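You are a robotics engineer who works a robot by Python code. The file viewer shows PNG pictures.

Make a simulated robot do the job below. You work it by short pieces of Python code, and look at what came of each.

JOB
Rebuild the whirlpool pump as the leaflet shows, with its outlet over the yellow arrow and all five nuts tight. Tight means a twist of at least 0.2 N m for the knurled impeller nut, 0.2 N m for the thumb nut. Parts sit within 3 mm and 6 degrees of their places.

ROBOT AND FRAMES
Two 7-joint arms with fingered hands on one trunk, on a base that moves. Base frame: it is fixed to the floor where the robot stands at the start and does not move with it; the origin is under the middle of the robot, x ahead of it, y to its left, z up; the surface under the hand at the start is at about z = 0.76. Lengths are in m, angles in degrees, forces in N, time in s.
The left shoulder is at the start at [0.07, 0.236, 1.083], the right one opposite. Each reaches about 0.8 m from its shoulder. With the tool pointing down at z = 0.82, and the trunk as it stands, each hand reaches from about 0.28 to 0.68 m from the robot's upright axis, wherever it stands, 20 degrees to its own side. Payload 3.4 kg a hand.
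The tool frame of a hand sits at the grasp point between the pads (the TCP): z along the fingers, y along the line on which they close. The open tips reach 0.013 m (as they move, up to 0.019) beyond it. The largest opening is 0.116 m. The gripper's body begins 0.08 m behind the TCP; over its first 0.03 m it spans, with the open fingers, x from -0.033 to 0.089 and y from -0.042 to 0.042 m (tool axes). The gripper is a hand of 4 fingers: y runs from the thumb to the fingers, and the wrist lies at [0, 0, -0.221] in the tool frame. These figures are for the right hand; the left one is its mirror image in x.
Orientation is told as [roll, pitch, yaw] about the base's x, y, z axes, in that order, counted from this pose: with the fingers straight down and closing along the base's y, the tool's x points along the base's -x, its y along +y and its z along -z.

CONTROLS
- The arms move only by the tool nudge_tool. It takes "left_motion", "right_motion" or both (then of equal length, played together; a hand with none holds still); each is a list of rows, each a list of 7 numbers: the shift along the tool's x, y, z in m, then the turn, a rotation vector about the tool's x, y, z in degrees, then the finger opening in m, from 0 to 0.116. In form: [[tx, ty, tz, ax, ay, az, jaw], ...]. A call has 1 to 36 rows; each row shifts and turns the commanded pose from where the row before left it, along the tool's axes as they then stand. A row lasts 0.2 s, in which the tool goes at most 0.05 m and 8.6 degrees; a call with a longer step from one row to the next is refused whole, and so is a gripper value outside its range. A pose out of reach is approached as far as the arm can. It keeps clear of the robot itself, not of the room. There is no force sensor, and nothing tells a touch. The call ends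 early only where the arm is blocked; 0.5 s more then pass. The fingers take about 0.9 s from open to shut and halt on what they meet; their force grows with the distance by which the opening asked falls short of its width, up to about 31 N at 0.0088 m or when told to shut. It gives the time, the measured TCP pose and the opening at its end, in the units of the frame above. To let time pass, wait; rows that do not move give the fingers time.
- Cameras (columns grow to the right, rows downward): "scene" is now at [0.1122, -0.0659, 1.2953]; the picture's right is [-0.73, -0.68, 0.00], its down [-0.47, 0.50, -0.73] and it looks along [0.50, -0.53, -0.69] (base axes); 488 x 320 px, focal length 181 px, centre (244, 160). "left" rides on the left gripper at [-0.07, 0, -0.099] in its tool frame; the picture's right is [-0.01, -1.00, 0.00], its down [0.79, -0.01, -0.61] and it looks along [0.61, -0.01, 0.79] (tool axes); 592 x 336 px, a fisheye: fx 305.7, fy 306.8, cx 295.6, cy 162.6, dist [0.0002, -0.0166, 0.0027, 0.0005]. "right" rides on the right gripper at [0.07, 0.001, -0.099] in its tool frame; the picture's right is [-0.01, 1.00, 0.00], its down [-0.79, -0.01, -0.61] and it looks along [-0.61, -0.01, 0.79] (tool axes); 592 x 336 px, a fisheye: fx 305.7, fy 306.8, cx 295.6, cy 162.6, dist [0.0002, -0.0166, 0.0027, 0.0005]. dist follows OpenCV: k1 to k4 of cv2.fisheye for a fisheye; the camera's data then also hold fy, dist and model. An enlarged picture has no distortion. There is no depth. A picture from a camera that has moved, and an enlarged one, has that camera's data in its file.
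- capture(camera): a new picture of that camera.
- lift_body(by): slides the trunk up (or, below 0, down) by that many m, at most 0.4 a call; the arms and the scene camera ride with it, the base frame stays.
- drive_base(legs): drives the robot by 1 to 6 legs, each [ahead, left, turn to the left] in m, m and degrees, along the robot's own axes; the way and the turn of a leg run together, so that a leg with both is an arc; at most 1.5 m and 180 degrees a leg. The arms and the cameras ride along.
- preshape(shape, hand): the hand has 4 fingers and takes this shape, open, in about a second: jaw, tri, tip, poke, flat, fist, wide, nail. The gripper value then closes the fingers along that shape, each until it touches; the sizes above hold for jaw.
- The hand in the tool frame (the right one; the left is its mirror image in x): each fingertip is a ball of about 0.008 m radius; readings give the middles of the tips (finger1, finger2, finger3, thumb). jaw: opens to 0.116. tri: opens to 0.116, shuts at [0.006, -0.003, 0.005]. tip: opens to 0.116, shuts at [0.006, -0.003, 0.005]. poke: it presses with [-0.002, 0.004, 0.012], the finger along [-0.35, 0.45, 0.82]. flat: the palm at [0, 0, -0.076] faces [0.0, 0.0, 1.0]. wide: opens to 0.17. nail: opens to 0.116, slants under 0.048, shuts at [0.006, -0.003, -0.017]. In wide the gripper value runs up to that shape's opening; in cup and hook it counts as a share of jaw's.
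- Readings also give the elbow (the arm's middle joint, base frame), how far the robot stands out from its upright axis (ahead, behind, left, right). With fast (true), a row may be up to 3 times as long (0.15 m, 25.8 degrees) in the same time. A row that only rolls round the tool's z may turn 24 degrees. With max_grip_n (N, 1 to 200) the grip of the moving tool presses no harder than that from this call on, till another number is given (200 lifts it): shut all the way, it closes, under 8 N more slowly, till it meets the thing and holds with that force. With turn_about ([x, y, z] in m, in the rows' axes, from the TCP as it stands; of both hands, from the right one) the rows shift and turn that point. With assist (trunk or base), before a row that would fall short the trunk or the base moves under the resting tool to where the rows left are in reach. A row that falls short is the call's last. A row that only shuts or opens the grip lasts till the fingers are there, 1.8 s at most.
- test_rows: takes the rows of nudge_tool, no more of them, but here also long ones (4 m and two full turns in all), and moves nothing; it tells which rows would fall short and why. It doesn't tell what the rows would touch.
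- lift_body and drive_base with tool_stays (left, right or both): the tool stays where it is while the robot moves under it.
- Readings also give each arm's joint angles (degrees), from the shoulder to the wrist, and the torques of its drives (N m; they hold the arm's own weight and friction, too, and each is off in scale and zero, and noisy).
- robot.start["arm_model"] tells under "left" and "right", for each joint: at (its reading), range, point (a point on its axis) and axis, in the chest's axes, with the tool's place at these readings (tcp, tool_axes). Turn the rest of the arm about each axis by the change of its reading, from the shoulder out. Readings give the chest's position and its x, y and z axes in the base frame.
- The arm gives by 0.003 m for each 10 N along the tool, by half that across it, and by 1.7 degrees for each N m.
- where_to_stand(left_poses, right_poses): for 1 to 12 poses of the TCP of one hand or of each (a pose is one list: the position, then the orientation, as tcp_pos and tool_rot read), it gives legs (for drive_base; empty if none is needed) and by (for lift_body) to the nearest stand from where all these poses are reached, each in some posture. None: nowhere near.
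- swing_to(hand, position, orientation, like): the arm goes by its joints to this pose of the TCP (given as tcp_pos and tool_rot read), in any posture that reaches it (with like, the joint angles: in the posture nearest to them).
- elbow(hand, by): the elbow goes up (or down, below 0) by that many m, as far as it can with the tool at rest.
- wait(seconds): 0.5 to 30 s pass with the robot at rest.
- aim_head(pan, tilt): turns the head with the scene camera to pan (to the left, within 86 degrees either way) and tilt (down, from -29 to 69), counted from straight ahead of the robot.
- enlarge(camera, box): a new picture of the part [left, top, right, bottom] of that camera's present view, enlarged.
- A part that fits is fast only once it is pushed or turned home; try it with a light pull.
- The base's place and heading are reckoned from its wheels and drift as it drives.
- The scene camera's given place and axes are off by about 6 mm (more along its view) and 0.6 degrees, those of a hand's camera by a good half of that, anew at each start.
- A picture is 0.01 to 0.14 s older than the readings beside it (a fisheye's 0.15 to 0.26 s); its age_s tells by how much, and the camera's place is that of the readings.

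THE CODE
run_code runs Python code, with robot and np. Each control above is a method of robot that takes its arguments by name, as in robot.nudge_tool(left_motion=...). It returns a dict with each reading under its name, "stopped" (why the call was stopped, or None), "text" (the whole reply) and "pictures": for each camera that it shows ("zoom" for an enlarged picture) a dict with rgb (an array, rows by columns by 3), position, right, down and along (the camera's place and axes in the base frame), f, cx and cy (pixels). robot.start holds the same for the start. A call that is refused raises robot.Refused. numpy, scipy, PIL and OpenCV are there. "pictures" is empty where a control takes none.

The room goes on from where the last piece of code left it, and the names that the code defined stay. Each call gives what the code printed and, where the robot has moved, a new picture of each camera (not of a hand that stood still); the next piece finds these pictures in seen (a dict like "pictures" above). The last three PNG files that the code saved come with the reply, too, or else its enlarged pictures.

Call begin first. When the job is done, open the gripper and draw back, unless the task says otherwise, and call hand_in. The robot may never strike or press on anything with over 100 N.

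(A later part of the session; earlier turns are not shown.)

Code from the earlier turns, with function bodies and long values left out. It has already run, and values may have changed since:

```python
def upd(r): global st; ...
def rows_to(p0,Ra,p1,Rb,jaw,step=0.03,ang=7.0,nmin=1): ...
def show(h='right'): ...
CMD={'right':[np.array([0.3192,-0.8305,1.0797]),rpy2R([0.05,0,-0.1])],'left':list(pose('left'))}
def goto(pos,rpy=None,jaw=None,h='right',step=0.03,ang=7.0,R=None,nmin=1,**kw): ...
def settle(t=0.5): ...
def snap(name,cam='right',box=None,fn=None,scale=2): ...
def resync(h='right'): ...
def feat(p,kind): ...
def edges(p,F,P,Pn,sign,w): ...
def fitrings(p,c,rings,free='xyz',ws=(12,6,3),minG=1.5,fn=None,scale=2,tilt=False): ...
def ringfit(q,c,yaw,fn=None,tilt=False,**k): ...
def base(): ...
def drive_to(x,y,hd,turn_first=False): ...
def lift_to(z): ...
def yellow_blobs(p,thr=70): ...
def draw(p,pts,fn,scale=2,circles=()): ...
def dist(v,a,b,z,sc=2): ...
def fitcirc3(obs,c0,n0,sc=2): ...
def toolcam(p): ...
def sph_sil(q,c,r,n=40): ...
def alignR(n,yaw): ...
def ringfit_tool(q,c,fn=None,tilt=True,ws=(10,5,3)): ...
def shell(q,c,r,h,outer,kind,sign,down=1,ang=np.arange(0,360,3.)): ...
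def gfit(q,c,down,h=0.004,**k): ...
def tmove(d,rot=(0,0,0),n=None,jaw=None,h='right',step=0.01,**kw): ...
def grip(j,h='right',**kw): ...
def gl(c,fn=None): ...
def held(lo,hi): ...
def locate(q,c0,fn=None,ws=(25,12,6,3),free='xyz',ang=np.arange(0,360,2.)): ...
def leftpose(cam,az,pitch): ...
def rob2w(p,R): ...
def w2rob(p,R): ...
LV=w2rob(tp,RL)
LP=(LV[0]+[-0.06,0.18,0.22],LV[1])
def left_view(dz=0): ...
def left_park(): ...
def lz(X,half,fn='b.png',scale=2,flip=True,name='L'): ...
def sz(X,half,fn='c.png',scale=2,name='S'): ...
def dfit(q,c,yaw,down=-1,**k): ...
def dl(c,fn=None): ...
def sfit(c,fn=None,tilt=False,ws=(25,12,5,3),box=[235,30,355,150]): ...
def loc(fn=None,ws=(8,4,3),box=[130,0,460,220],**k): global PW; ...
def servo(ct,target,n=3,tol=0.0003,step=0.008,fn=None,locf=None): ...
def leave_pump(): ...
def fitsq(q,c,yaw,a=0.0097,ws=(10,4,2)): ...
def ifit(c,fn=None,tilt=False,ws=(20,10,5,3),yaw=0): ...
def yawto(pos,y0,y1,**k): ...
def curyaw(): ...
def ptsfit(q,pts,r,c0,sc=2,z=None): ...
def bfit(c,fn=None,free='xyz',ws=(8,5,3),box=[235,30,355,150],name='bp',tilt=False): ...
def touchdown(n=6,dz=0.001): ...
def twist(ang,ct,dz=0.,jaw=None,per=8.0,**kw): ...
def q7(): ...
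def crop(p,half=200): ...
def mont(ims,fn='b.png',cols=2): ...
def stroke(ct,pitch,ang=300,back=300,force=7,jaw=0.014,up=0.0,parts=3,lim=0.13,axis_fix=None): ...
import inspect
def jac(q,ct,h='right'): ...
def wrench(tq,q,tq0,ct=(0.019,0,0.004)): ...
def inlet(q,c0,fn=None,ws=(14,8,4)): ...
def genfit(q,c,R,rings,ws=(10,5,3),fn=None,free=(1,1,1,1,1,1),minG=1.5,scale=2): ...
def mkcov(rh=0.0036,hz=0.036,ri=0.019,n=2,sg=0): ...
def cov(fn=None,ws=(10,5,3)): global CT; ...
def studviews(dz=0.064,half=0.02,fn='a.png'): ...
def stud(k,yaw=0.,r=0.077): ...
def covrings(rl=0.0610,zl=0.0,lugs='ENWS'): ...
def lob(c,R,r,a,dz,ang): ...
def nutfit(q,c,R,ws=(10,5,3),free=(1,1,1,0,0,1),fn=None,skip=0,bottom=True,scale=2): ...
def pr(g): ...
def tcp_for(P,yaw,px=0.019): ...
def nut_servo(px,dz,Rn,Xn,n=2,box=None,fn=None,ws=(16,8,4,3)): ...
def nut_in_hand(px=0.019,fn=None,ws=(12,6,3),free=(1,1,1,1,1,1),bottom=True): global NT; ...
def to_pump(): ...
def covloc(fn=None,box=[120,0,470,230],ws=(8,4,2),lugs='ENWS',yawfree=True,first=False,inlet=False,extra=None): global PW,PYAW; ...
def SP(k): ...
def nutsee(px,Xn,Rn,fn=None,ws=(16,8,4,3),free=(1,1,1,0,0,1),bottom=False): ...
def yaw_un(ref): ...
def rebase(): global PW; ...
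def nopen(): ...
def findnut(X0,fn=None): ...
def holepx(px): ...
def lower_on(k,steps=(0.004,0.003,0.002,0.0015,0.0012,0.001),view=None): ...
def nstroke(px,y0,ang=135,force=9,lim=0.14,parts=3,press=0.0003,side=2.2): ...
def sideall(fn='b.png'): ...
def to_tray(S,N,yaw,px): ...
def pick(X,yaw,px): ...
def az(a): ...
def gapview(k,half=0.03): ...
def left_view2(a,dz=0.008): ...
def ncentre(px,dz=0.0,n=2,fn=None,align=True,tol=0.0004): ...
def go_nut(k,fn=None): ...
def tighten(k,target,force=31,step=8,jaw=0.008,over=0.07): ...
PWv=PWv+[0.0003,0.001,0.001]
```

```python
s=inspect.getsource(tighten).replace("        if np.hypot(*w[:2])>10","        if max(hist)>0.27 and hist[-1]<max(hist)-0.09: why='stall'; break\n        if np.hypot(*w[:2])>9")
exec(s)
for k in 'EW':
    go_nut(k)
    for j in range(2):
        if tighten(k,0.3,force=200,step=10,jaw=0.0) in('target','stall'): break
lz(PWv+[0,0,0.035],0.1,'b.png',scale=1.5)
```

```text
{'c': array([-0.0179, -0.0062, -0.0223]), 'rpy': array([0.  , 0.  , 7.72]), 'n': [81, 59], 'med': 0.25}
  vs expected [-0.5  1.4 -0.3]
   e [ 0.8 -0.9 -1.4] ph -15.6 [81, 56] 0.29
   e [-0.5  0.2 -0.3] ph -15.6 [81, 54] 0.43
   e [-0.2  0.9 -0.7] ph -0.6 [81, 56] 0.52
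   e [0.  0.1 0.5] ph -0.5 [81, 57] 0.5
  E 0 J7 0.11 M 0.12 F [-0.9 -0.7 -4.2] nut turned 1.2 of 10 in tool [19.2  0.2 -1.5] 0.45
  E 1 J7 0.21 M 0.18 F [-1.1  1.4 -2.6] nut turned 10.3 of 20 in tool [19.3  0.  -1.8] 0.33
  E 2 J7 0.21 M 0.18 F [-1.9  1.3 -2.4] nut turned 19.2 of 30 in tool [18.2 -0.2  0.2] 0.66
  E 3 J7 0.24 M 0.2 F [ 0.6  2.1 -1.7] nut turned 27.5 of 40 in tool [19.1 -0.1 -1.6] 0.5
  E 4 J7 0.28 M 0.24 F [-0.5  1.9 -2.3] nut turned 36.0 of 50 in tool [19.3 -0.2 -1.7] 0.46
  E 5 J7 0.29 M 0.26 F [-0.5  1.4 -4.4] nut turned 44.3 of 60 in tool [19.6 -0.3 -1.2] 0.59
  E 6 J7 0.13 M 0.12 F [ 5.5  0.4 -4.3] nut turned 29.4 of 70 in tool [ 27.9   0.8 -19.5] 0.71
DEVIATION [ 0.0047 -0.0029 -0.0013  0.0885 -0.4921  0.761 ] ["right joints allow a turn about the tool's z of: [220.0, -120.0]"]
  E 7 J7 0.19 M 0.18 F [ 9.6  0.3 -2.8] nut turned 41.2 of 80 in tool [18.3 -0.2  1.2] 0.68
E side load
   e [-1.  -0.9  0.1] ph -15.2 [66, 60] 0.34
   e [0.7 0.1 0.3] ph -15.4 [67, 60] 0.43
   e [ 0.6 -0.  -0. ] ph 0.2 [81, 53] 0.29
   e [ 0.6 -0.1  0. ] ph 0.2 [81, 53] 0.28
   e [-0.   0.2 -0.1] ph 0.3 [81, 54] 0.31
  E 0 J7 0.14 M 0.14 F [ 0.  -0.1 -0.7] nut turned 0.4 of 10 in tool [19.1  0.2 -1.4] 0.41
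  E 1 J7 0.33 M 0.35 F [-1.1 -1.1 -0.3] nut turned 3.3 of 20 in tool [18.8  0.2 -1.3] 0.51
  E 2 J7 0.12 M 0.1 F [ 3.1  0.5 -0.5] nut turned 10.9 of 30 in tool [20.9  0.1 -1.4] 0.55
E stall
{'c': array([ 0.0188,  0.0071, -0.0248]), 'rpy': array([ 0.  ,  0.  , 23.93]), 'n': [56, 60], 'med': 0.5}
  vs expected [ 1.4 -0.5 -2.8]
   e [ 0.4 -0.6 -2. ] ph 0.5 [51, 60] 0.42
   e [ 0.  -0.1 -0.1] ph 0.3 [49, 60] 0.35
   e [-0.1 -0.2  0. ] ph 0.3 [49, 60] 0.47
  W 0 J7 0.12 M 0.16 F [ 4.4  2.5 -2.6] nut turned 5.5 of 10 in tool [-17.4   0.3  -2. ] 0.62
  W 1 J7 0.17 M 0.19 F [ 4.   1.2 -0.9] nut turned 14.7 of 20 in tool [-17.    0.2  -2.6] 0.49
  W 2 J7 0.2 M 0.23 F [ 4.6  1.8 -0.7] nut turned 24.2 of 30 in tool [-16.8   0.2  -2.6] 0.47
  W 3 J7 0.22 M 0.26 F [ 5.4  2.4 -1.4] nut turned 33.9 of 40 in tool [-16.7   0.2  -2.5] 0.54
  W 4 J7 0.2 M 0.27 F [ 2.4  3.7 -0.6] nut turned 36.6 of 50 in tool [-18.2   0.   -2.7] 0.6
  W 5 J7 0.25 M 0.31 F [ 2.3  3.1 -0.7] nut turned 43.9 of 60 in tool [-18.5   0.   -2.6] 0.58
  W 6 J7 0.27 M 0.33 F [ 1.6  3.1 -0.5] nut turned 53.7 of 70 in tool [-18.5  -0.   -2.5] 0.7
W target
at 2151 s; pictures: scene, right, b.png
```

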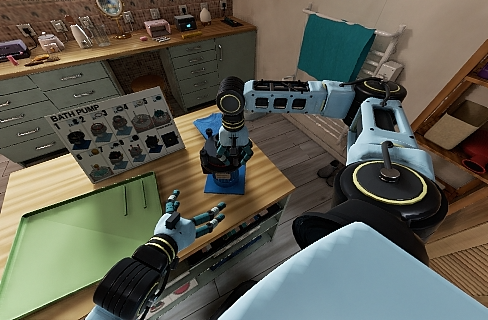

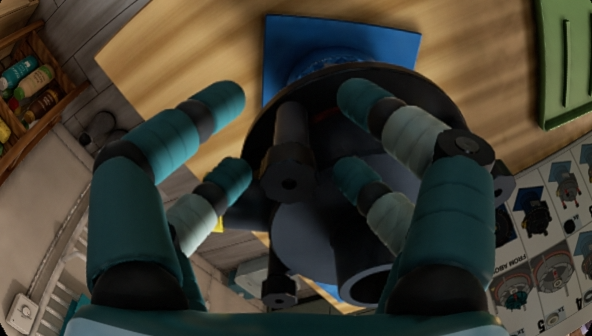

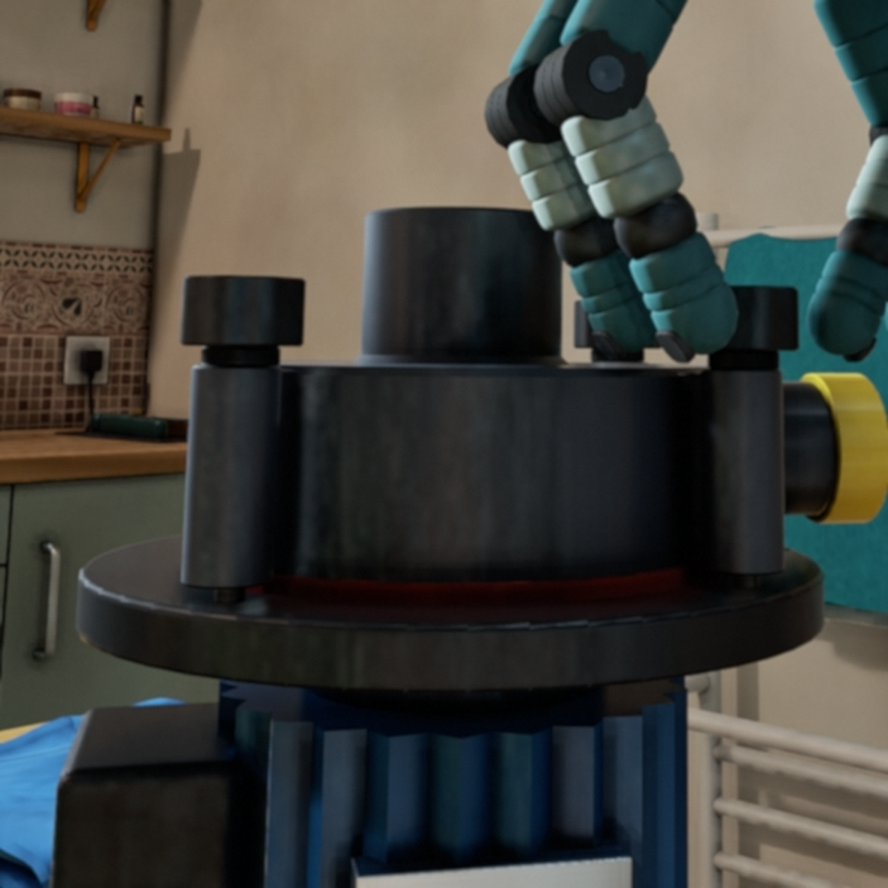

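```python
for k in 'SNEW':
    go_nut(k)
    tighten(k,0.28,force=200,step=5,jaw=0.0,over=0.05)
```

```text
{'c': array([-0.0068,  0.016 , -0.0213]), 'rpy': array([  0.  ,   0.  , -85.38]), 'n': [78, 58], 'med': 0.34}
  vs expected [ 0.8 -1.4  0.7]
   e [-0.2 -0.6 -1.4] ph -19.3 [81, 57] 0.52
   e [-0.3  0.4  0.2] ph -19.3 [81, 59] 0.49
   e [-0.6  0.2 -0.5] ph -0.3 [80, 60] 0.48
   e [0.4 0.5 0.5] ph -0.4 [81, 60] 0.54
  S 0 J7 0.2 M 0.18 F [ 1.4  1.  -1.3] nut turned 0.2 of 5 in tool [19.5  0.8 -2. ] 0.5
  S 1 J7 0.23 M 0.2 F [-0.9  1.6 -1.7] nut turned 0.1 of 10 in tool [18.8  0.8 -1.9] 0.47
  S 2 J7 0.29 M 0.28 F [ 1.5  0.7 -0.1] nut turned 0.6 of 15 in tool [19.4  0.6 -2.1] 0.5
  S 3 J7 0.34 M 0.34 F [0.3 0.2 0.6] nut turned 1.6 of 20 in tool [19.   0.6 -2.1] 0.48
S target
{'c': array([ 0.0071, -0.0194, -0.0241]), 'rpy': array([  0.  ,   0.  , -48.04]), 'n': [81, 53], 'med': 0.41}
  vs expected [-0.4 -2.  -2.1]
   e [ 0.2 -0.7 -0.8] ph 18.1 [81, 57] 0.48
   e [-0.2  1.1 -0.1] ph 18.1 [81, 55] 0.47
   e [-0.6  1.9  0.8] ph 0.0 [81, 60] 0.48
   e [0.7 0.1 0.5] ph 0.1 [81, 59] 0.49
   e [ 0.2  0.2 -0.7] ph 0.1 [81, 59] 0.48
  N 0 J7 0.01 M 0.04 F [ 0.2  1.3 -0.3] nut turned 0.4 of 5 in tool [-19.4   0.2   0. ] 0.61
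  N 1 J7 0.2 M 0.22 F [-0.3  1.  -0.7] nut turned 0.3 of 10 in tool [-20.2   0.    0.6] 0.54
  N 2 J7 0.24 M 0.27 F [ 1.6  1.4 -1.1] nut turned 0.5 of 15 in tool [-19.8  -0.3   0.5] 0.51
  N 3 J7 0.32 M 0.38 F [ 0.7  2.8 -0.2] nut turned 1.7 of 20 in tool [-20.   -0.3   0.6] 0.56
N target
{'c': array([-0.0167, -0.0081, -0.0216]), 'rpy': array([ 0.  ,  0.  , 37.37]), 'n': [81, 58], 'med': 0.25}
  vs expected [ 0.7 -0.5  0.4]
   e [-0.1  0.8 -2.2] ph 13.4 [81, 50] 0.32
   e [ 0.1  0.2 -0. ] ph 13.5 [81, 55] 0.41
   e [-0.4 -0.2  0.3] ph 0.1 [81, 53] 0.28
  E 0 J7 0.16 M 0.12 F [ 2.7  1.5 -1.7] nut turned 0.4 of 5 in tool [19.7  0.2 -1.3] 0.39
  E 1 J7 0.18 M 0.16 F [0.7 0.7 0.1] nut turned 0.4 of 10 in tool [19.1  0.2 -1.6] 0.42
  E 2 J7 0.26 M 0.25 F [-0.8  0.5  0.4] nut turned 1.0 of 15 in tool [18.8  0.2 -1.4] 0.4
  E 3 J7 0.14 M 0.1 F [ 4.6  1.7 -0.6] nut turned 0.3 of 20 in tool [21.2 -0.  -1.5] 0.6
  E 4 J7 0.2 M 0.18 F [ 7.2  1.1 -0.4] nut turned 6.8 of 25 in tool [17.6  0.1  3.4] 1.26
  E 5 J7 0.28 M 0.25 F [ 8.6  1.1 -0.6] nut turned 1.8 of 30 in tool [15.7 -0.6  6.3] 0.58
DEVIATION [ 0.0051  0.0005 -0.0012  0.0037 -0.0999  0.33  ] ["right joints allow a turn about the tool's z of: [250.0, -90.0]"]
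  E 6 J7 0.13 M 0.12 F [14.4  0.6 -1.9] nut turned 9.2 of 35 in tool [19.1 -0.5  1.2] 0.44
E side load
{'c': array([ 0.018 ,  0.0085, -0.0223]), 'rpy': array([ 0.  ,  0.  , 61.81]), 'n': [57, 60], 'med': 0.53}
  vs expected [ 0.6  0.9 -0.3]
   e [ 0.2  0.5 -2.5] ph -6.1 [55, 60] 0.46
   e [-0.4  0.  -0.1] ph -6.2 [52, 60] 0.44
   e [-0.8  0.7 -0.4] ph -0.4 [77, 53] 0.49
   e [-0.  -0.3  0.2] ph -0.5 [78, 57] 0.5
  W 0 J7 0.13 M 0.17 F [ 2.4  2.  -0.8] nut turned 0.6 of 5 in tool [-18.3   0.   -1.2] 0.48
  W 1 J7 0.19 M 0.2 F [ 1.8  0.6 -0.2] nut turned 1.2 of 10 in tool [-17.5   0.3  -2.1] 0.46
  W 2 J7 0.25 M 0.28 F [-0.4  1.3  0.2] nut turned 1.5 of 15 in tool [-18.3   0.1  -2. ] 0.45
  W 3 J7 0.05 M 0.09 F [ 4.2  2.2 -1.4] nut turned 1.0 of 20 in tool [-16.4  -0.2  -1.6] 0.51
W stall
at 2244 s; pictures: scene, right, 3091_zoom.png, 3094_zoom.png, 3097_zoom.png
```

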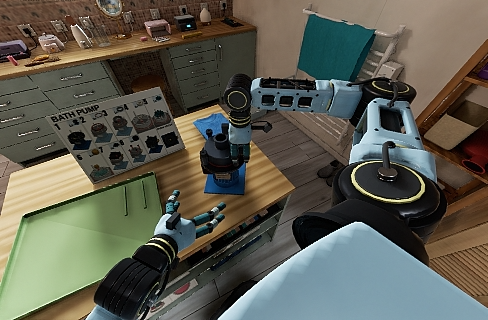

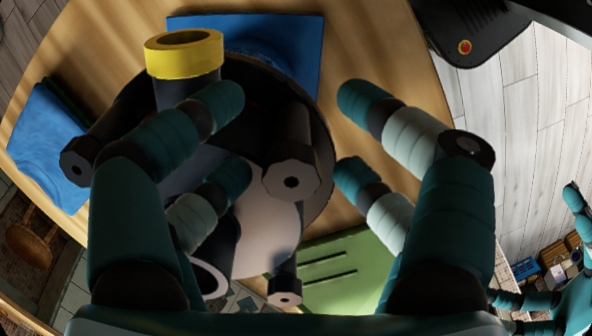

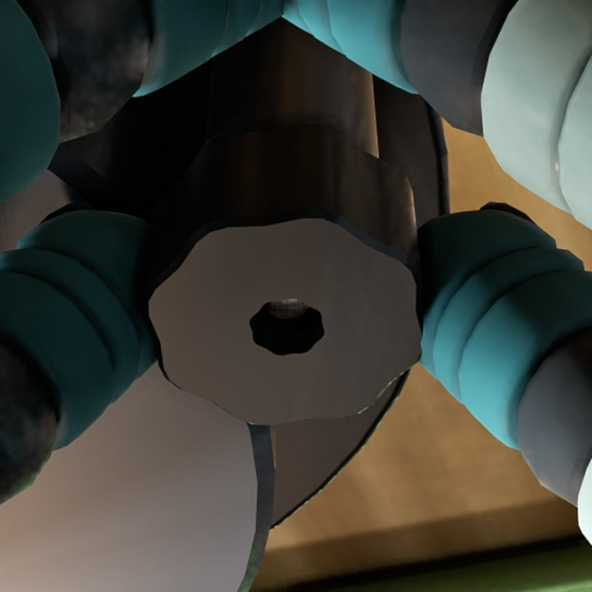

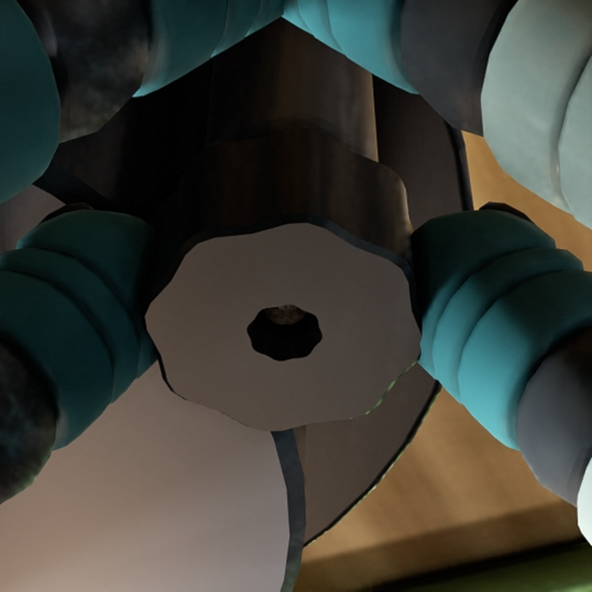

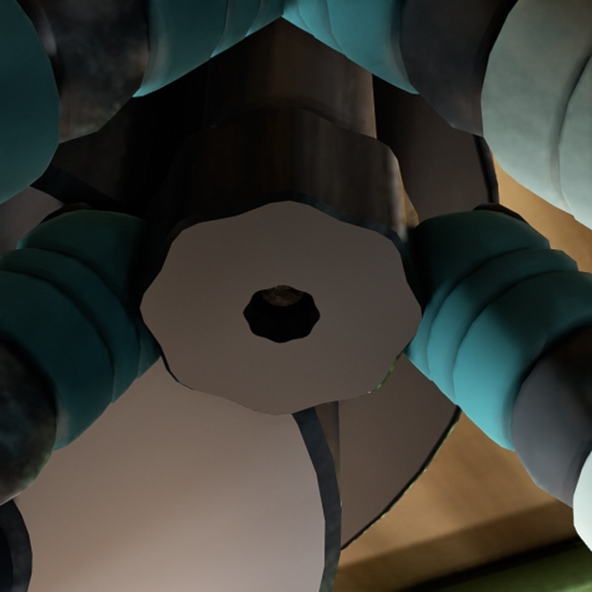

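```python
nopen(); goto(CMD['right'][0]*[1,1,0]+[0,0,1.06],step=0.012)
yawto(PWv*[1,1,0]+[-0.02,0.02,1.10],yaw_un(0),-50); grip(0.116,max_grip_n=200)
snap('f1',box=[140,0,450,220],fn='a.png')
ims=[lz(PWv+stud(k,1)+[0,0,0.035],0.04,None)['rgb'][::-1,::-1].copy() for k in 'NSW']
mont(ims+[lz(PWv+[0,0,0.0],0.17,None)['rgb'][::-1,::-1].copy()],'b.png',2)
snap('f2','scene',box=[55,85,190,190],fn='c.png')
```

```text
opening 0.1153 [[0.0195, 0.066, 0.0046], [-0.0189, 0.0659, 0.0051], [-0.0188, -0.0659, 0.0046], [0.0181, -0.0659, 0.0041]]
Traceback (most recent call last):
  File "code162", line 6, in <module>
    mont(ims+[lz(PWv+[0,0,0.0],0.17,None)['rgb'][::-1,::-1].copy()],'b.png',2)
              ~~^^^^^^^^^^^^^^^^^^^^^^^^^
  File "code46", line 13, in lz
    p=snap(name,'left',[uv[0]-w,uv[1]-w,uv[0]+w,uv[1]+w])
  File "code13", line 24, in snap
    r=robot.enlarge(camera=cam,box=[float(b) for b in box]) if box is not None else robot.capture(camera=cam)
      ~~~~~~~~~~~~~^^^^^^^^^^^^^^^^^^^^^^^^^^^^^^^^^^^^^^^^
Refused: -66.02786649567142 is not a number from 0 to 336
at 2250 s; pictures: scene, right, a.png
```

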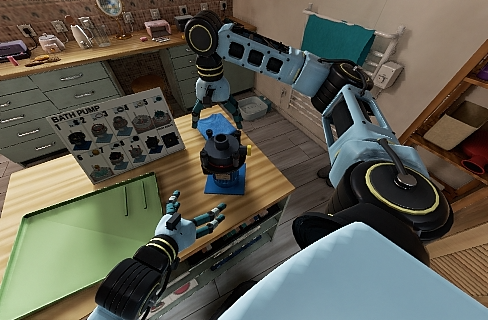

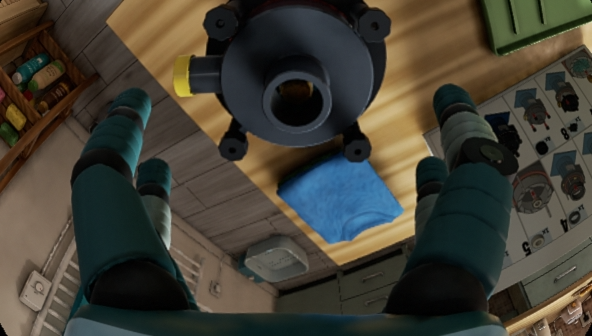

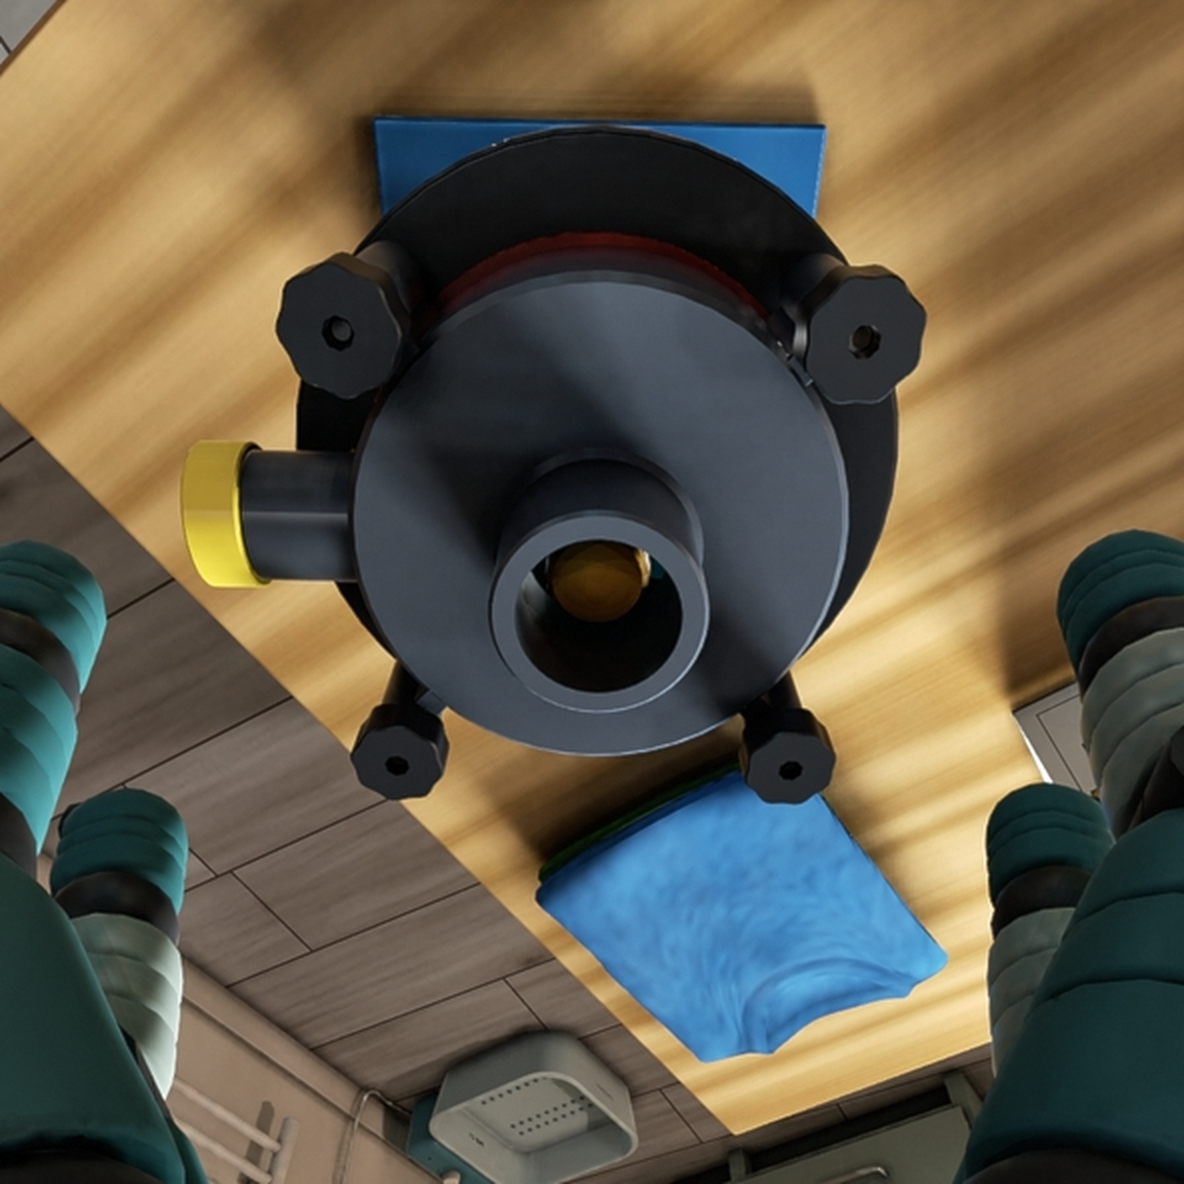

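```python
mont(ims+[lz(PWv+[0,0,0.035],0.1,None)['rgb'][::-1,::-1].copy()],'b.png',2)
snap('f2','scene',box=[55,85,190,190],fn='c.png')
p,R=rob2w(*LV); goto(p+[0,0,0.01],R=R,h='left',step=0.04)
pp,RR=rob2w(*LP); t=robot.test_rows(left_motion=rows_to(*CMD['left'],pp,RR,0.116,0.04,7.0))['text']; print(t.split('\n')[0])
goto(p+[0,0.06,0.10],R=R,h='left',step=0.03)
goto([0.27,-0.76,1.15],-40,step=0.02); settle()
r=upd(robot.drive_base(legs=[[-0.15,0,0]])); settle(); resync(); resync('left'); show('right'); show('left'); print(base(),r.get('stopped'))
sz(PWv+[0,0,0.0],0.16,'a.png')
```

```text
every row is in reach
t 2257.2 right [0.1195, -0.7531, 1.1514] [0.0, 0.0, -39.6] open 0.1153 q [96.4, 64.4, -72.2, 109.6, 101.0, -111.0, -5.7] tq [8.76, -1.32, 5.68, -1.54, -0.01, 0.03, -0.01] elb [-0.1038, -0.9326, 1.2598]
t 2257.2 left [0.1185, -0.5076, 1.0791] [0.3, 62.3, 101.1] open 0.1159 q [42.3, 43.8, -50.8, 127.6, -105.2, 48.9, 79.0] tq [9.88, 0.55, 5.04, 3.02, 0.12, -0.77, 0.02] elb [-0.0425, -0.0512, 1.0892]
[-0.2895 -0.4474 -3.2   ] None
at 2257 s; pictures: scene, right, left, b.png, c.png, a.png
```

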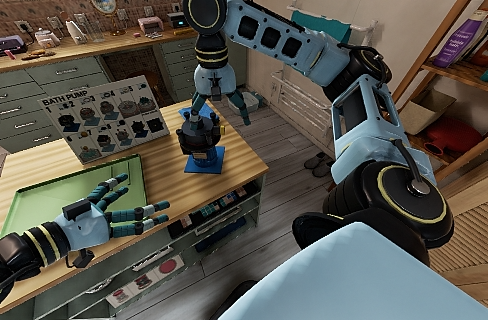

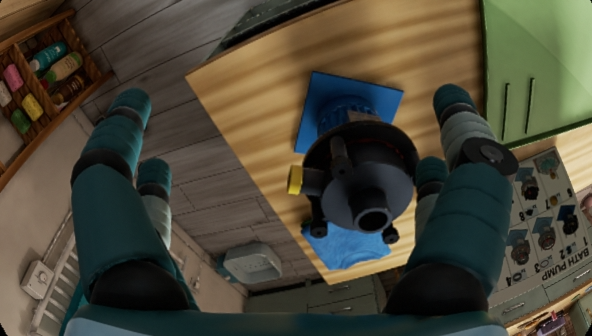

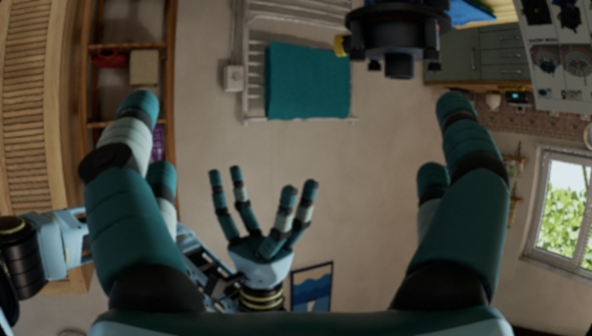

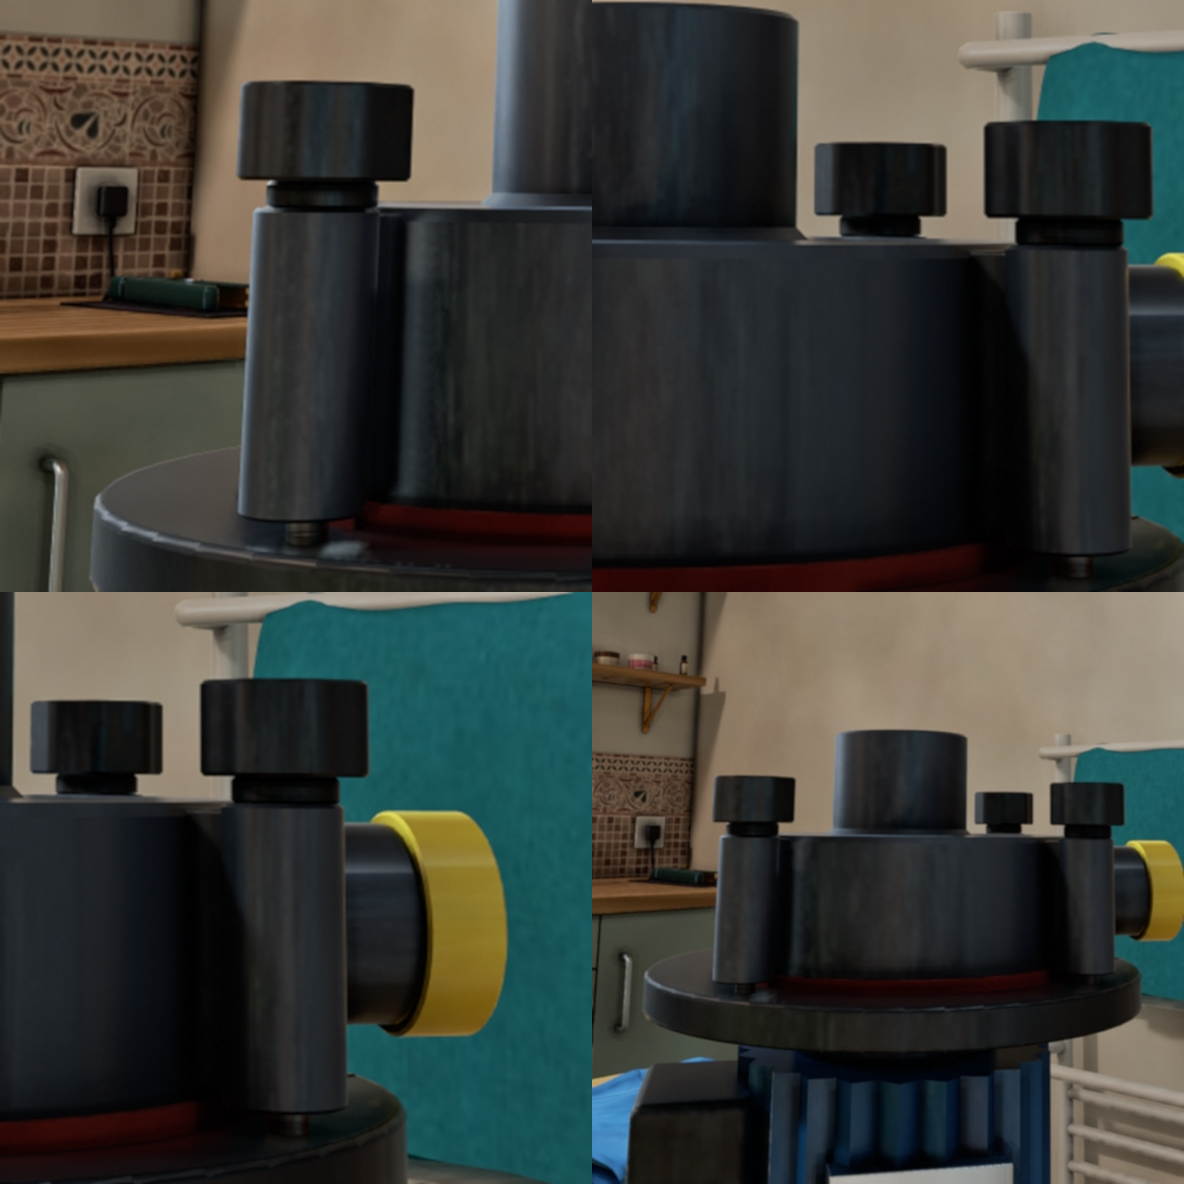

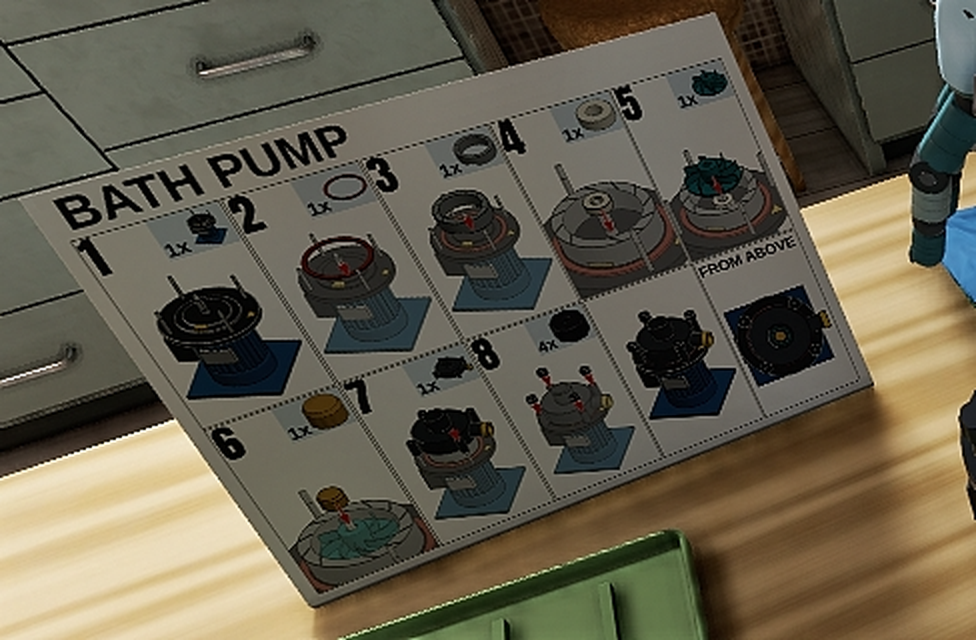

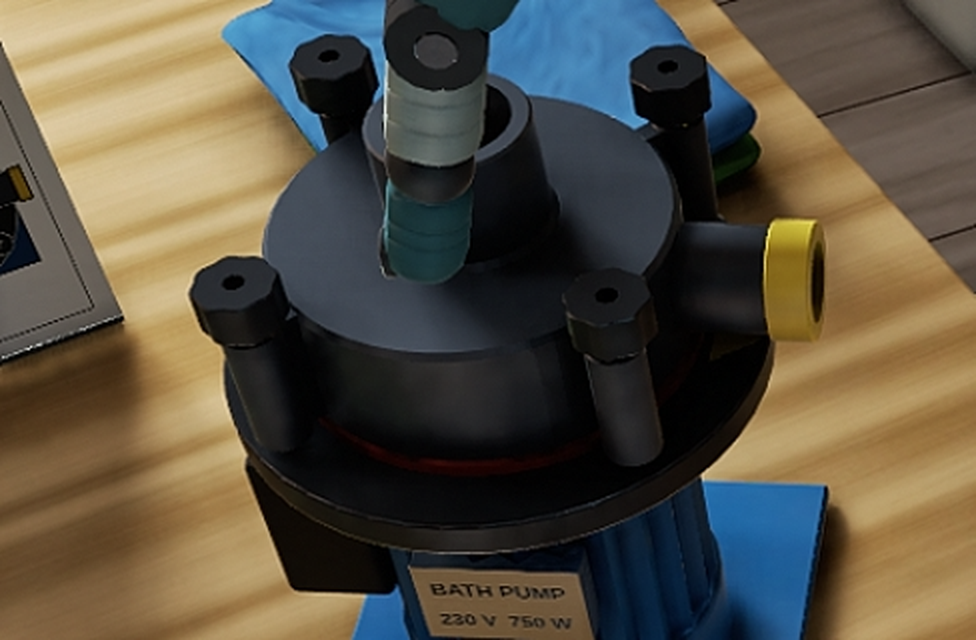

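Request:
hand_in()

```text
Handed in.
```

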